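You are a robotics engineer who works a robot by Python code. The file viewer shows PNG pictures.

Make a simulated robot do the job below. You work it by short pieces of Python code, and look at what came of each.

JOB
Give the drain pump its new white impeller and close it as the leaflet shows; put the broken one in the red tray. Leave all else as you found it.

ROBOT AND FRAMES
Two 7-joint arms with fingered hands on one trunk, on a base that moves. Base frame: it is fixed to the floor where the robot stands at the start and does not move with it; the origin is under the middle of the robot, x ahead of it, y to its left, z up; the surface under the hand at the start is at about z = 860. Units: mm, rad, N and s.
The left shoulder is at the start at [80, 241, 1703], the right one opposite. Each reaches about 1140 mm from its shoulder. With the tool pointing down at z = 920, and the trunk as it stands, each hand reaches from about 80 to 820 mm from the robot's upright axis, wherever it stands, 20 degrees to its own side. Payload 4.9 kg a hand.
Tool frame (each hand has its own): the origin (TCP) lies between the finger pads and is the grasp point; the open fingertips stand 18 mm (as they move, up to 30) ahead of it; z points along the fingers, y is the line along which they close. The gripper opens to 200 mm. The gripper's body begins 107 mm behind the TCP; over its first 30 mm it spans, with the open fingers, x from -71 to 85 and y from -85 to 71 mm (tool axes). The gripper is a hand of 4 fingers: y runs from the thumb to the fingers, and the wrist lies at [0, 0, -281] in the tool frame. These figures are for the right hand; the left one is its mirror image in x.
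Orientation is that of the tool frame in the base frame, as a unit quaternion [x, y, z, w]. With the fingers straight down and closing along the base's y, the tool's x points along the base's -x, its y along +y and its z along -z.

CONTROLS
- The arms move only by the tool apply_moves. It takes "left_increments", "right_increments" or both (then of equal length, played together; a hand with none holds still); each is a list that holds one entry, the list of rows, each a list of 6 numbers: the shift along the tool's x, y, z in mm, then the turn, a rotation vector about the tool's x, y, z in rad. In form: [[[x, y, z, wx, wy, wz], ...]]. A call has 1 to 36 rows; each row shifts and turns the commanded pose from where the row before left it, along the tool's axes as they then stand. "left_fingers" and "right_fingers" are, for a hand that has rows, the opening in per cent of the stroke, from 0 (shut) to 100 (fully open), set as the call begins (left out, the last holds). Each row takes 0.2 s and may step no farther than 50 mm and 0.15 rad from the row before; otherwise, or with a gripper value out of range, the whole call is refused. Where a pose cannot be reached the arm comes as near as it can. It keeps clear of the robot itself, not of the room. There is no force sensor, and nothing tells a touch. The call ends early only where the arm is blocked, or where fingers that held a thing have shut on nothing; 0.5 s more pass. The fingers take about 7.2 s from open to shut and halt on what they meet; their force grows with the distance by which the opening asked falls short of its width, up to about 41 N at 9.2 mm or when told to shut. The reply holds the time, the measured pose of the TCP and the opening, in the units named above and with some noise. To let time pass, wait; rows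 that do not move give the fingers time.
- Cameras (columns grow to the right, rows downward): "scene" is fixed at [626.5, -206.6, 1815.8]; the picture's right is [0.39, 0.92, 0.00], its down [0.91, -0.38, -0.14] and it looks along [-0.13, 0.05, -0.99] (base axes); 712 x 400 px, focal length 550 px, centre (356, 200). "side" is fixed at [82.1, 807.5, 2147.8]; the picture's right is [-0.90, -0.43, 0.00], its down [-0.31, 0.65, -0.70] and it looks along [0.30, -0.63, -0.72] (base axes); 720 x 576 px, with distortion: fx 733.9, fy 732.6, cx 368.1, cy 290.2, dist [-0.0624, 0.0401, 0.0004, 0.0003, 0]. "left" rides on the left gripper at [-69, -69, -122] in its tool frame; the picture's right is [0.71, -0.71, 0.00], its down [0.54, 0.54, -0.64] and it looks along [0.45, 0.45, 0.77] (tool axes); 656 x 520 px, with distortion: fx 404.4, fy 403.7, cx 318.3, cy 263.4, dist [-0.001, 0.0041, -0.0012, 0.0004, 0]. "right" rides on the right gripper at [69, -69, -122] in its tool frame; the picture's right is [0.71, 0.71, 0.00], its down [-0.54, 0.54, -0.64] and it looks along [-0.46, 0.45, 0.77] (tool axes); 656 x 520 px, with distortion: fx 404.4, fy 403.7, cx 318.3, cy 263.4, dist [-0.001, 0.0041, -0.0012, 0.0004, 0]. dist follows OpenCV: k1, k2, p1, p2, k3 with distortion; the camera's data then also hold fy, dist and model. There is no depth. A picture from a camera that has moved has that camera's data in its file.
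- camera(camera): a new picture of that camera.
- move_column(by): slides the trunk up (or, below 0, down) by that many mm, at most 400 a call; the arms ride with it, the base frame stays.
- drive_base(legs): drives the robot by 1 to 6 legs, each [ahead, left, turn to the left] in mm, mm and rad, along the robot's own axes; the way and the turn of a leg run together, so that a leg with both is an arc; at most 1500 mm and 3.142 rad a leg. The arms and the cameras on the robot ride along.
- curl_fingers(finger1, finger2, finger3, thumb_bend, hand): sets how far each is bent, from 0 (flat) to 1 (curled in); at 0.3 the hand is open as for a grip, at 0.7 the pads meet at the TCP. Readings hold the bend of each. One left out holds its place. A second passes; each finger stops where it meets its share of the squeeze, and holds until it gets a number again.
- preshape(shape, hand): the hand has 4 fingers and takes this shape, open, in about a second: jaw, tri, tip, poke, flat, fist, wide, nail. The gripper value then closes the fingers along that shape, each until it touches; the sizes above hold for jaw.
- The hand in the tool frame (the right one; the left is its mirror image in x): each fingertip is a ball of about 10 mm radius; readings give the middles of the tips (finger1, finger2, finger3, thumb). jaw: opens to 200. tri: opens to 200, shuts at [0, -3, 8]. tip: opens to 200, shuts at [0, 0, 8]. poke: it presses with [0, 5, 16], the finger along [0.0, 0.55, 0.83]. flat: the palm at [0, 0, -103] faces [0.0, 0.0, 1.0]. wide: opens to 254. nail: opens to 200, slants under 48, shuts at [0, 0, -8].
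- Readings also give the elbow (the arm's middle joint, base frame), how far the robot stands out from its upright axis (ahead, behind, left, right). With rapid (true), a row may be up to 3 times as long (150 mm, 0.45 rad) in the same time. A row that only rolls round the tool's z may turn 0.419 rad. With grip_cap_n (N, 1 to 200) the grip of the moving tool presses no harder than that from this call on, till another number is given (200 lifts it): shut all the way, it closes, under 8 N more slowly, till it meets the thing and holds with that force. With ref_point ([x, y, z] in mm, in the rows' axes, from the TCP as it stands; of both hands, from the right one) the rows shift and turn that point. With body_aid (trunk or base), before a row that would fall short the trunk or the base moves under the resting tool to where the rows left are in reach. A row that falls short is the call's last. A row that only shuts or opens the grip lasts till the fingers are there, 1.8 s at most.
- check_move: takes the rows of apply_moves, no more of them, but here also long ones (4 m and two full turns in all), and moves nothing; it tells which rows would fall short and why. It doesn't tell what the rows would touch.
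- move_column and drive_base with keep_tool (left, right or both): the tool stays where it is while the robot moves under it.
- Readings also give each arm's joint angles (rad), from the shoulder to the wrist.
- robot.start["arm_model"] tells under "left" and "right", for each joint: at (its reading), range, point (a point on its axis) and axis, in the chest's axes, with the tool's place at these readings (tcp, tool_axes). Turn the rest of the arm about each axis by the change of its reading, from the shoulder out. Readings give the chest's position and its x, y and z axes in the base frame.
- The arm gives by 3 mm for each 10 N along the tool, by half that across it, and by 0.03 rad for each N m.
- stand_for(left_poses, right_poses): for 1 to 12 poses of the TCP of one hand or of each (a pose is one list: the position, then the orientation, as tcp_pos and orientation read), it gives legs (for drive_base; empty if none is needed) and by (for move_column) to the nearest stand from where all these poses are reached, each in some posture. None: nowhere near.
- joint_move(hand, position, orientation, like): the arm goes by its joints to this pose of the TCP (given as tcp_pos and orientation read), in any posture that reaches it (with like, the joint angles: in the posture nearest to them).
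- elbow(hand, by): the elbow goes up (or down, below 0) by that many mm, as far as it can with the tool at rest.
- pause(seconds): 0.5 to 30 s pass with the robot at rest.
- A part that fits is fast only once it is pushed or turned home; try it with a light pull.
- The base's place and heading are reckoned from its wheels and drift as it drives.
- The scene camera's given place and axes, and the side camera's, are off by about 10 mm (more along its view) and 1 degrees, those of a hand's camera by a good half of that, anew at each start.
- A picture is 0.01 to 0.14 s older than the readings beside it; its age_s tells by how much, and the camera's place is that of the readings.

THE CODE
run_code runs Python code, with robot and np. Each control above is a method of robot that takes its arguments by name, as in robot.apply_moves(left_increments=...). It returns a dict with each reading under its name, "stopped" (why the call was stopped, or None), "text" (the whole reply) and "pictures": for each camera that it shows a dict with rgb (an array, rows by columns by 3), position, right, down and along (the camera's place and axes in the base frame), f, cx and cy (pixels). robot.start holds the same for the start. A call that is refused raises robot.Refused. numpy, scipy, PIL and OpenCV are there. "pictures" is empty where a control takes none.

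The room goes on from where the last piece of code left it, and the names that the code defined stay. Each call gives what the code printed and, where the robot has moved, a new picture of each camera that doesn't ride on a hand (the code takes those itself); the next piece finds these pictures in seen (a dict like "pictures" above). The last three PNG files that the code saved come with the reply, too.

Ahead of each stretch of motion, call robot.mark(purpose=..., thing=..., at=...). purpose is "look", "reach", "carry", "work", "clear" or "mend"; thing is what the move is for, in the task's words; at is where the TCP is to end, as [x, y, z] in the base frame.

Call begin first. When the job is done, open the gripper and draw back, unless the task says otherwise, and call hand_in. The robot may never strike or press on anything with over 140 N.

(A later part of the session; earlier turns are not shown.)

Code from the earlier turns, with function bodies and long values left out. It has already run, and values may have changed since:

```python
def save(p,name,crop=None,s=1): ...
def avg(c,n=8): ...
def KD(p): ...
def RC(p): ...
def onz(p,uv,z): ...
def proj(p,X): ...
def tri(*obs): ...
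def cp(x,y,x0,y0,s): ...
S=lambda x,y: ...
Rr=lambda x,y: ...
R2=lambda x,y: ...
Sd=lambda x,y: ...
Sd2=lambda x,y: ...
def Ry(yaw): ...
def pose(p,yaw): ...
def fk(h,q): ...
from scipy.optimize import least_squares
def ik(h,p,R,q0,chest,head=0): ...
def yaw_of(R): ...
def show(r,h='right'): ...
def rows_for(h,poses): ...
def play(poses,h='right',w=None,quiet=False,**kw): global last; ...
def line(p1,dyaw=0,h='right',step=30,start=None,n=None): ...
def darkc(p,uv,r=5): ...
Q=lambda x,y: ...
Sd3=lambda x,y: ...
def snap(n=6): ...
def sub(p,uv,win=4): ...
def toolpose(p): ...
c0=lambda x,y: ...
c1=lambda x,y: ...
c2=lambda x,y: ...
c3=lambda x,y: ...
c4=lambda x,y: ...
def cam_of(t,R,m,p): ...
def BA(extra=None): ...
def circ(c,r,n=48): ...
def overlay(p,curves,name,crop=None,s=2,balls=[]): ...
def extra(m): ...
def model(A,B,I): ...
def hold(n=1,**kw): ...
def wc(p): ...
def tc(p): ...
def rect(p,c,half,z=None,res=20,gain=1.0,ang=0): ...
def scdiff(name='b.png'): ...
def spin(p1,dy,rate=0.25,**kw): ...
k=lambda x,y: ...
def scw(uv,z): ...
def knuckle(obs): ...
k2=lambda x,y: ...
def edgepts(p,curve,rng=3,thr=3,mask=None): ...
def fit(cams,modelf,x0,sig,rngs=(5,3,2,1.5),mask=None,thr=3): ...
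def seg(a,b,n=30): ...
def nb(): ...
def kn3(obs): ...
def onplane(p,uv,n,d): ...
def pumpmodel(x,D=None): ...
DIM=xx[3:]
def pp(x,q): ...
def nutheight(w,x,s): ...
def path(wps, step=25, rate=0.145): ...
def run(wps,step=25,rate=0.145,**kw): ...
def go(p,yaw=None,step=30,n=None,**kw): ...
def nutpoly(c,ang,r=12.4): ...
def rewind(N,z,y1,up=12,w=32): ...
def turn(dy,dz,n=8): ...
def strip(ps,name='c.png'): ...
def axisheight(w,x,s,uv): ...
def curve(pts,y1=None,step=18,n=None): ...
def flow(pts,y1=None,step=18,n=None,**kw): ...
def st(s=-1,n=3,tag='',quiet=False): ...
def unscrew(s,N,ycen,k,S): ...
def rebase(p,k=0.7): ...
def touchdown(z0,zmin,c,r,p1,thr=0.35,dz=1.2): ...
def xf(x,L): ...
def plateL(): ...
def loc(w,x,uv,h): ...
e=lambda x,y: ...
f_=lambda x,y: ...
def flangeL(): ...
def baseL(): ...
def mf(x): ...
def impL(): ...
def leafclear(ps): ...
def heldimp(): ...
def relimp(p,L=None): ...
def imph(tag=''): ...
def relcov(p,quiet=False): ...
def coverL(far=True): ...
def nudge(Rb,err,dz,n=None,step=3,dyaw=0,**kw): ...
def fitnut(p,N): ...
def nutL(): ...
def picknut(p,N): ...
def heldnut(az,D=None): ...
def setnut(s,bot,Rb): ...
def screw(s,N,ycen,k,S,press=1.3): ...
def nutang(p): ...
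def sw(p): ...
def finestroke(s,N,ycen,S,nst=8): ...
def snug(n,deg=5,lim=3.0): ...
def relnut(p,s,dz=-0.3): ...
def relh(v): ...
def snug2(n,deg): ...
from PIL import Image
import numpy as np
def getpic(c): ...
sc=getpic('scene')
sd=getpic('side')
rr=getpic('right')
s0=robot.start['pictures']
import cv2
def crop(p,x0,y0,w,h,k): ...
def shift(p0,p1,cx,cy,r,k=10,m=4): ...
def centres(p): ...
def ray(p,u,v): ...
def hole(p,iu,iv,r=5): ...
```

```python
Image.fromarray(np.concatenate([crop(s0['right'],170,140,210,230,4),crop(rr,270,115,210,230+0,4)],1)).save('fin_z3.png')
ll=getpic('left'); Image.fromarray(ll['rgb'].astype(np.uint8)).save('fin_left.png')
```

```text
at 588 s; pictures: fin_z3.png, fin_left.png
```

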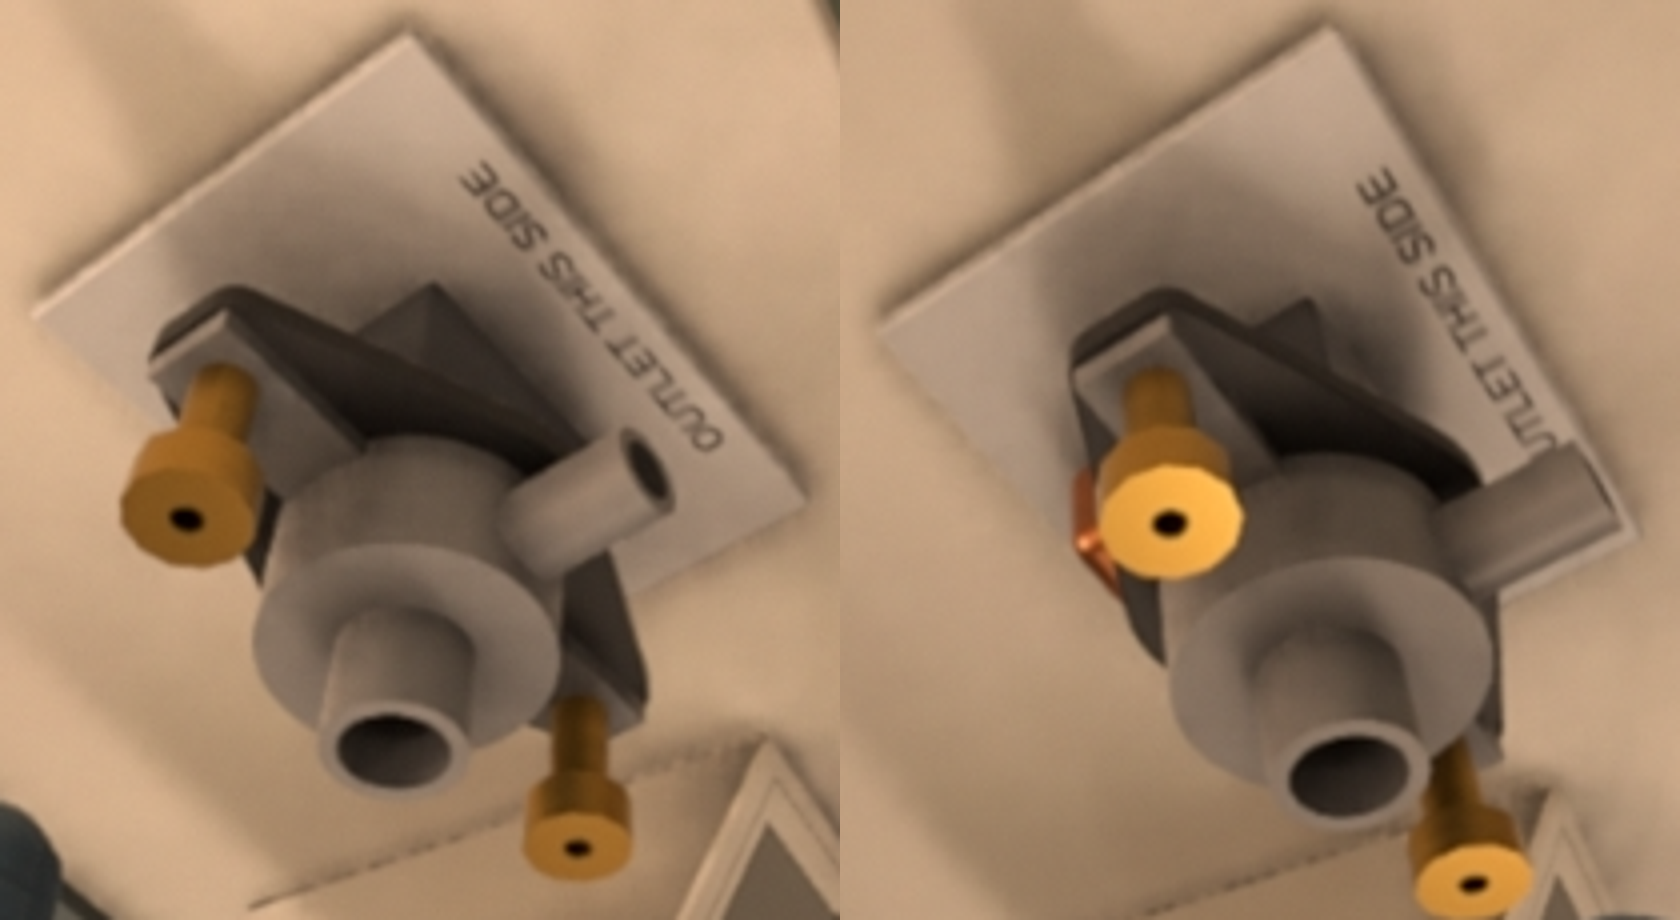

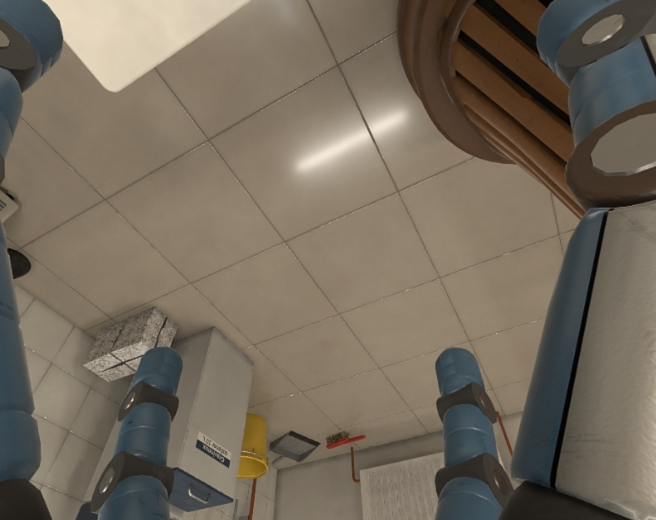

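```python
def ray(p,uv):
    o=np.array(p['position'],float)
    f=lambda q: np.array(p['along'])+q[0]*np.array(p['right'])+q[1]*np.array(p['down'])
    s=least_squares(lambda q: proj(p,o+300*f(q))[0]-np.array(uv),[0.,0.]); d=f(s.x); return o,d/np.linalg.norm(d)
print(np.round(DIM,2))
hi,ri,ro,hd,rd,a_,b_,hp,he,le,we=DIM
def uv0(x,y): return np.array([(x+.5)/4+170-.5,(y+.5)/4+140-.5])
def uv1(x,y): return np.array([(x-840+.5)/4+270-.5,(y+.5)/4+115-.5])
for nm,p,inl,nuts in (('start',s0['right'],uv0(394,751),[(217,269),(315,351)]),('now',rr,uv1(1349,777),[(352,245),(428,336)])):
    w=wc(p)
    A=onz(w,darkc(w,nuts[0]),964.9);B=onz(w,darkc(w,nuts[1]),964.9);I=onz(w,inl,860+hi)
    print(nm,A.round(1),B.round(1),I.round(1),'AB',np.linalg.norm(A-B).round(2),'AI',np.linalg.norm((A-I)[:2]).round(2),'BI',np.linalg.norm((B-I)[:2]).round(2))
    for z0 in (858,860,862,864):
        I=onz(w,inl,z0+hi)
        x0=np.array([I[0],I[1],z0,np.arctan2(*(B-A)[[1,0]]),0,0])
        x,q=fit(w,pumpmodel,x0,np.array([3,3,3,.03,.003,.003]),rngs=(2.5,2,1.5))
        print('  ',z0,np.round(x,3),round(q,2),[np.round(nutheight(w,x,s)[0],2) for s in (-1,1)])
    overlay(w,pumpmodel(x),'ov_%s.png'%nm,crop=(170,130,380,370) if nm=='start' else (270,110,480,350),s=4)
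```

```text
[118.79  11.04  14.8   92.89  31.78  79.73  59.73   6.5   62.82  72.4   11.58]
start [ 554.9 -447.7  964.9] [ 570.9 -330.6  964.9] [ 562.7 -389.1  978.8] AB 118.17 AI 59.09 BI 59.08
   858 [ 565.64 -388.74  859.07    1.43   -0.     -0.01] 0.72 [np.float64(104.9), np.float64(102.01)]
   860 [ 565.61 -388.74  859.1     1.43   -0.     -0.01] 0.71 [np.float64(104.91), np.float64(101.97)]
   862 [ 565.61 -388.77  859.09    1.43   -0.     -0.01] 0.7 [np.float64(104.9), np.float64(102.0)]
   864 [ 563.85 -388.57  859.12    1.43   -0.     -0.  ] 0.78 [np.float64(104.93), np.float64(102.23)]
now [ 557.  -446.5  964.9] [ 574.2 -328.4  964.9] [ 565.9 -386.5  978.8] AB 119.32 AI 60.68 BI 58.63
   858 [ 565.98 -389.12  862.24    1.42   -0.01   -0.01] 0.74 [np.float64(104.48), np.float64(109.72)]
   860 [ 565.8  -389.14  861.22    1.43   -0.01   -0.01] 0.71 [np.float64(103.78), np.float64(109.6)]
   862 [ 565.94 -389.19  861.35    1.42   -0.01   -0.01] 0.72 [np.float64(103.88), np.float64(109.51)]
   864 [ 565.9  -389.18  861.43    1.42   -0.01   -0.01] 0.7 [np.float64(103.93), np.float64(109.44)]
at 588 s; pictures: ov_start.png, ov_now.png
```

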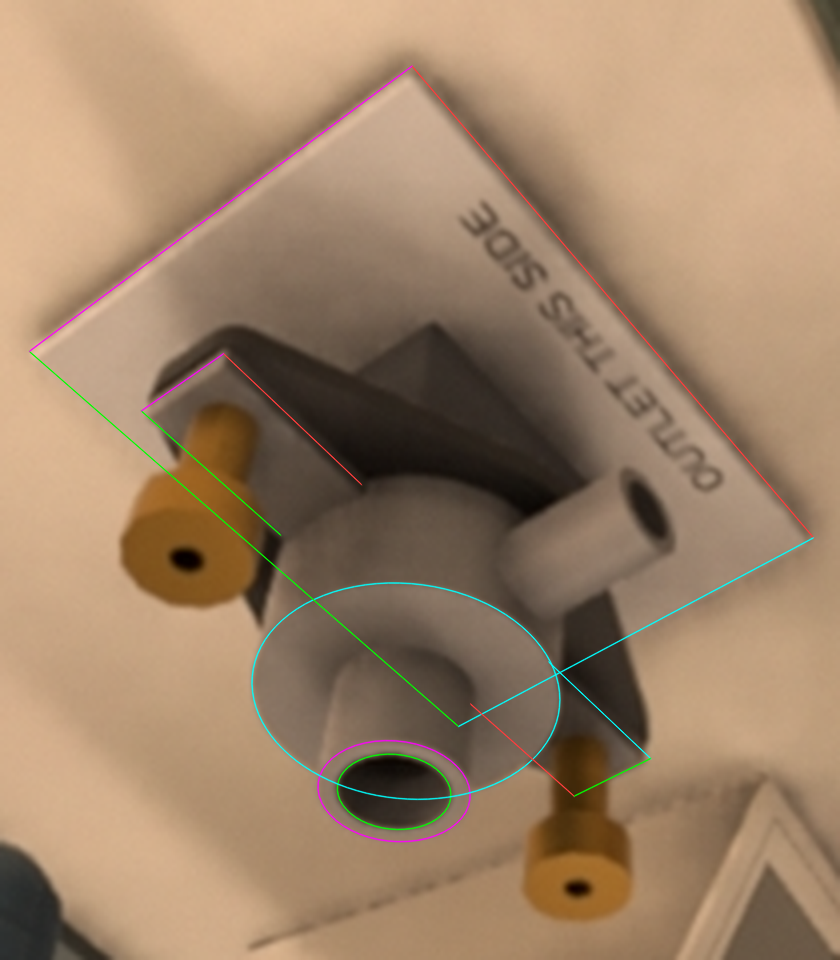

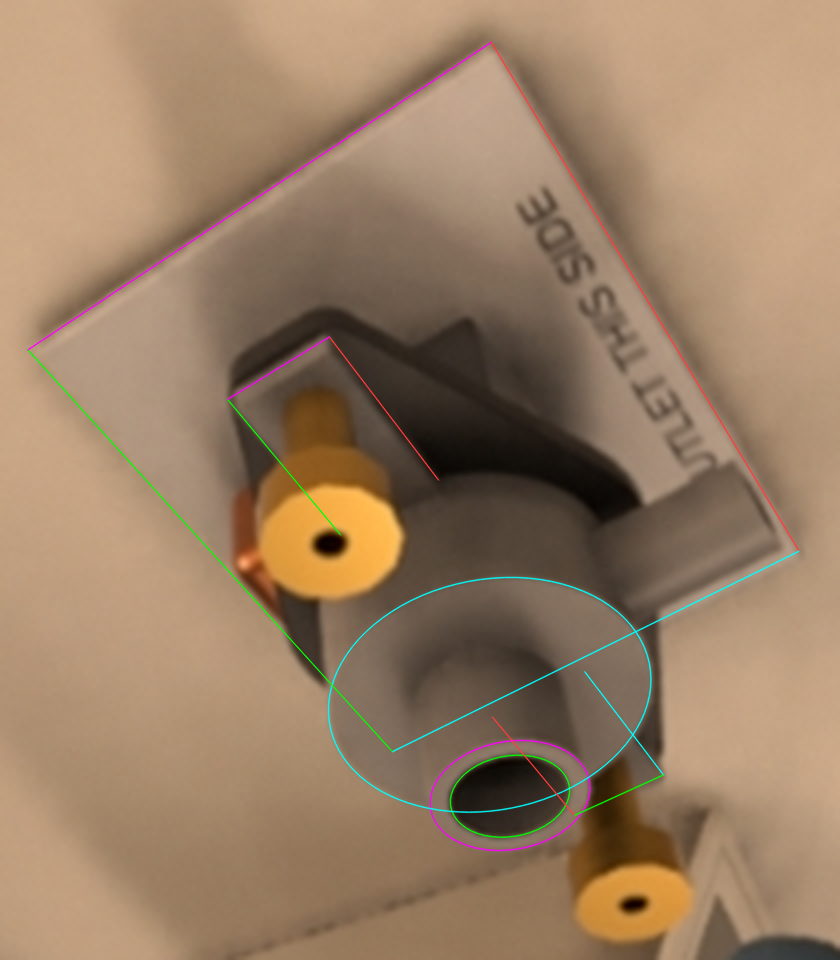

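```python
def nh(w,x,s,uv):
    o,d=ray(w,darkc(w,uv,5));a=pp(x,(s*59.7,0,0));z=pp(x,(s*59.7,0,1))-a
    sol,res,_,_=np.linalg.lstsq(np.c_[z,-d],o-a,rcond=None);return round(sol[0],2)
for nm,p,x0,nuts in (('start',s0['right'],[563.85,-388.57,859.1,1.43,0,0],[(217,269),(315,351)]),('now',rr,[565.9,-389.2,861.4,1.425,0,0],[(352,245),(428,336)])):
    w=wc(p); x,q=fit(w,pumpmodel,np.array(x0),np.array([3,3,3,.03,.003,.003]),rngs=(2.5,2,1.5))
    print(nm,[nh(w,x,s,uv) for s,uv in zip((-1,1),nuts)])
```

```text
start [np.float64(104.89), np.float64(104.36)]
now [np.float64(103.87), np.float64(104.6)]
at 588 s; pictures: none, as the robot has not moved
```

Request:
hand_in()

```text
Handed in.
```

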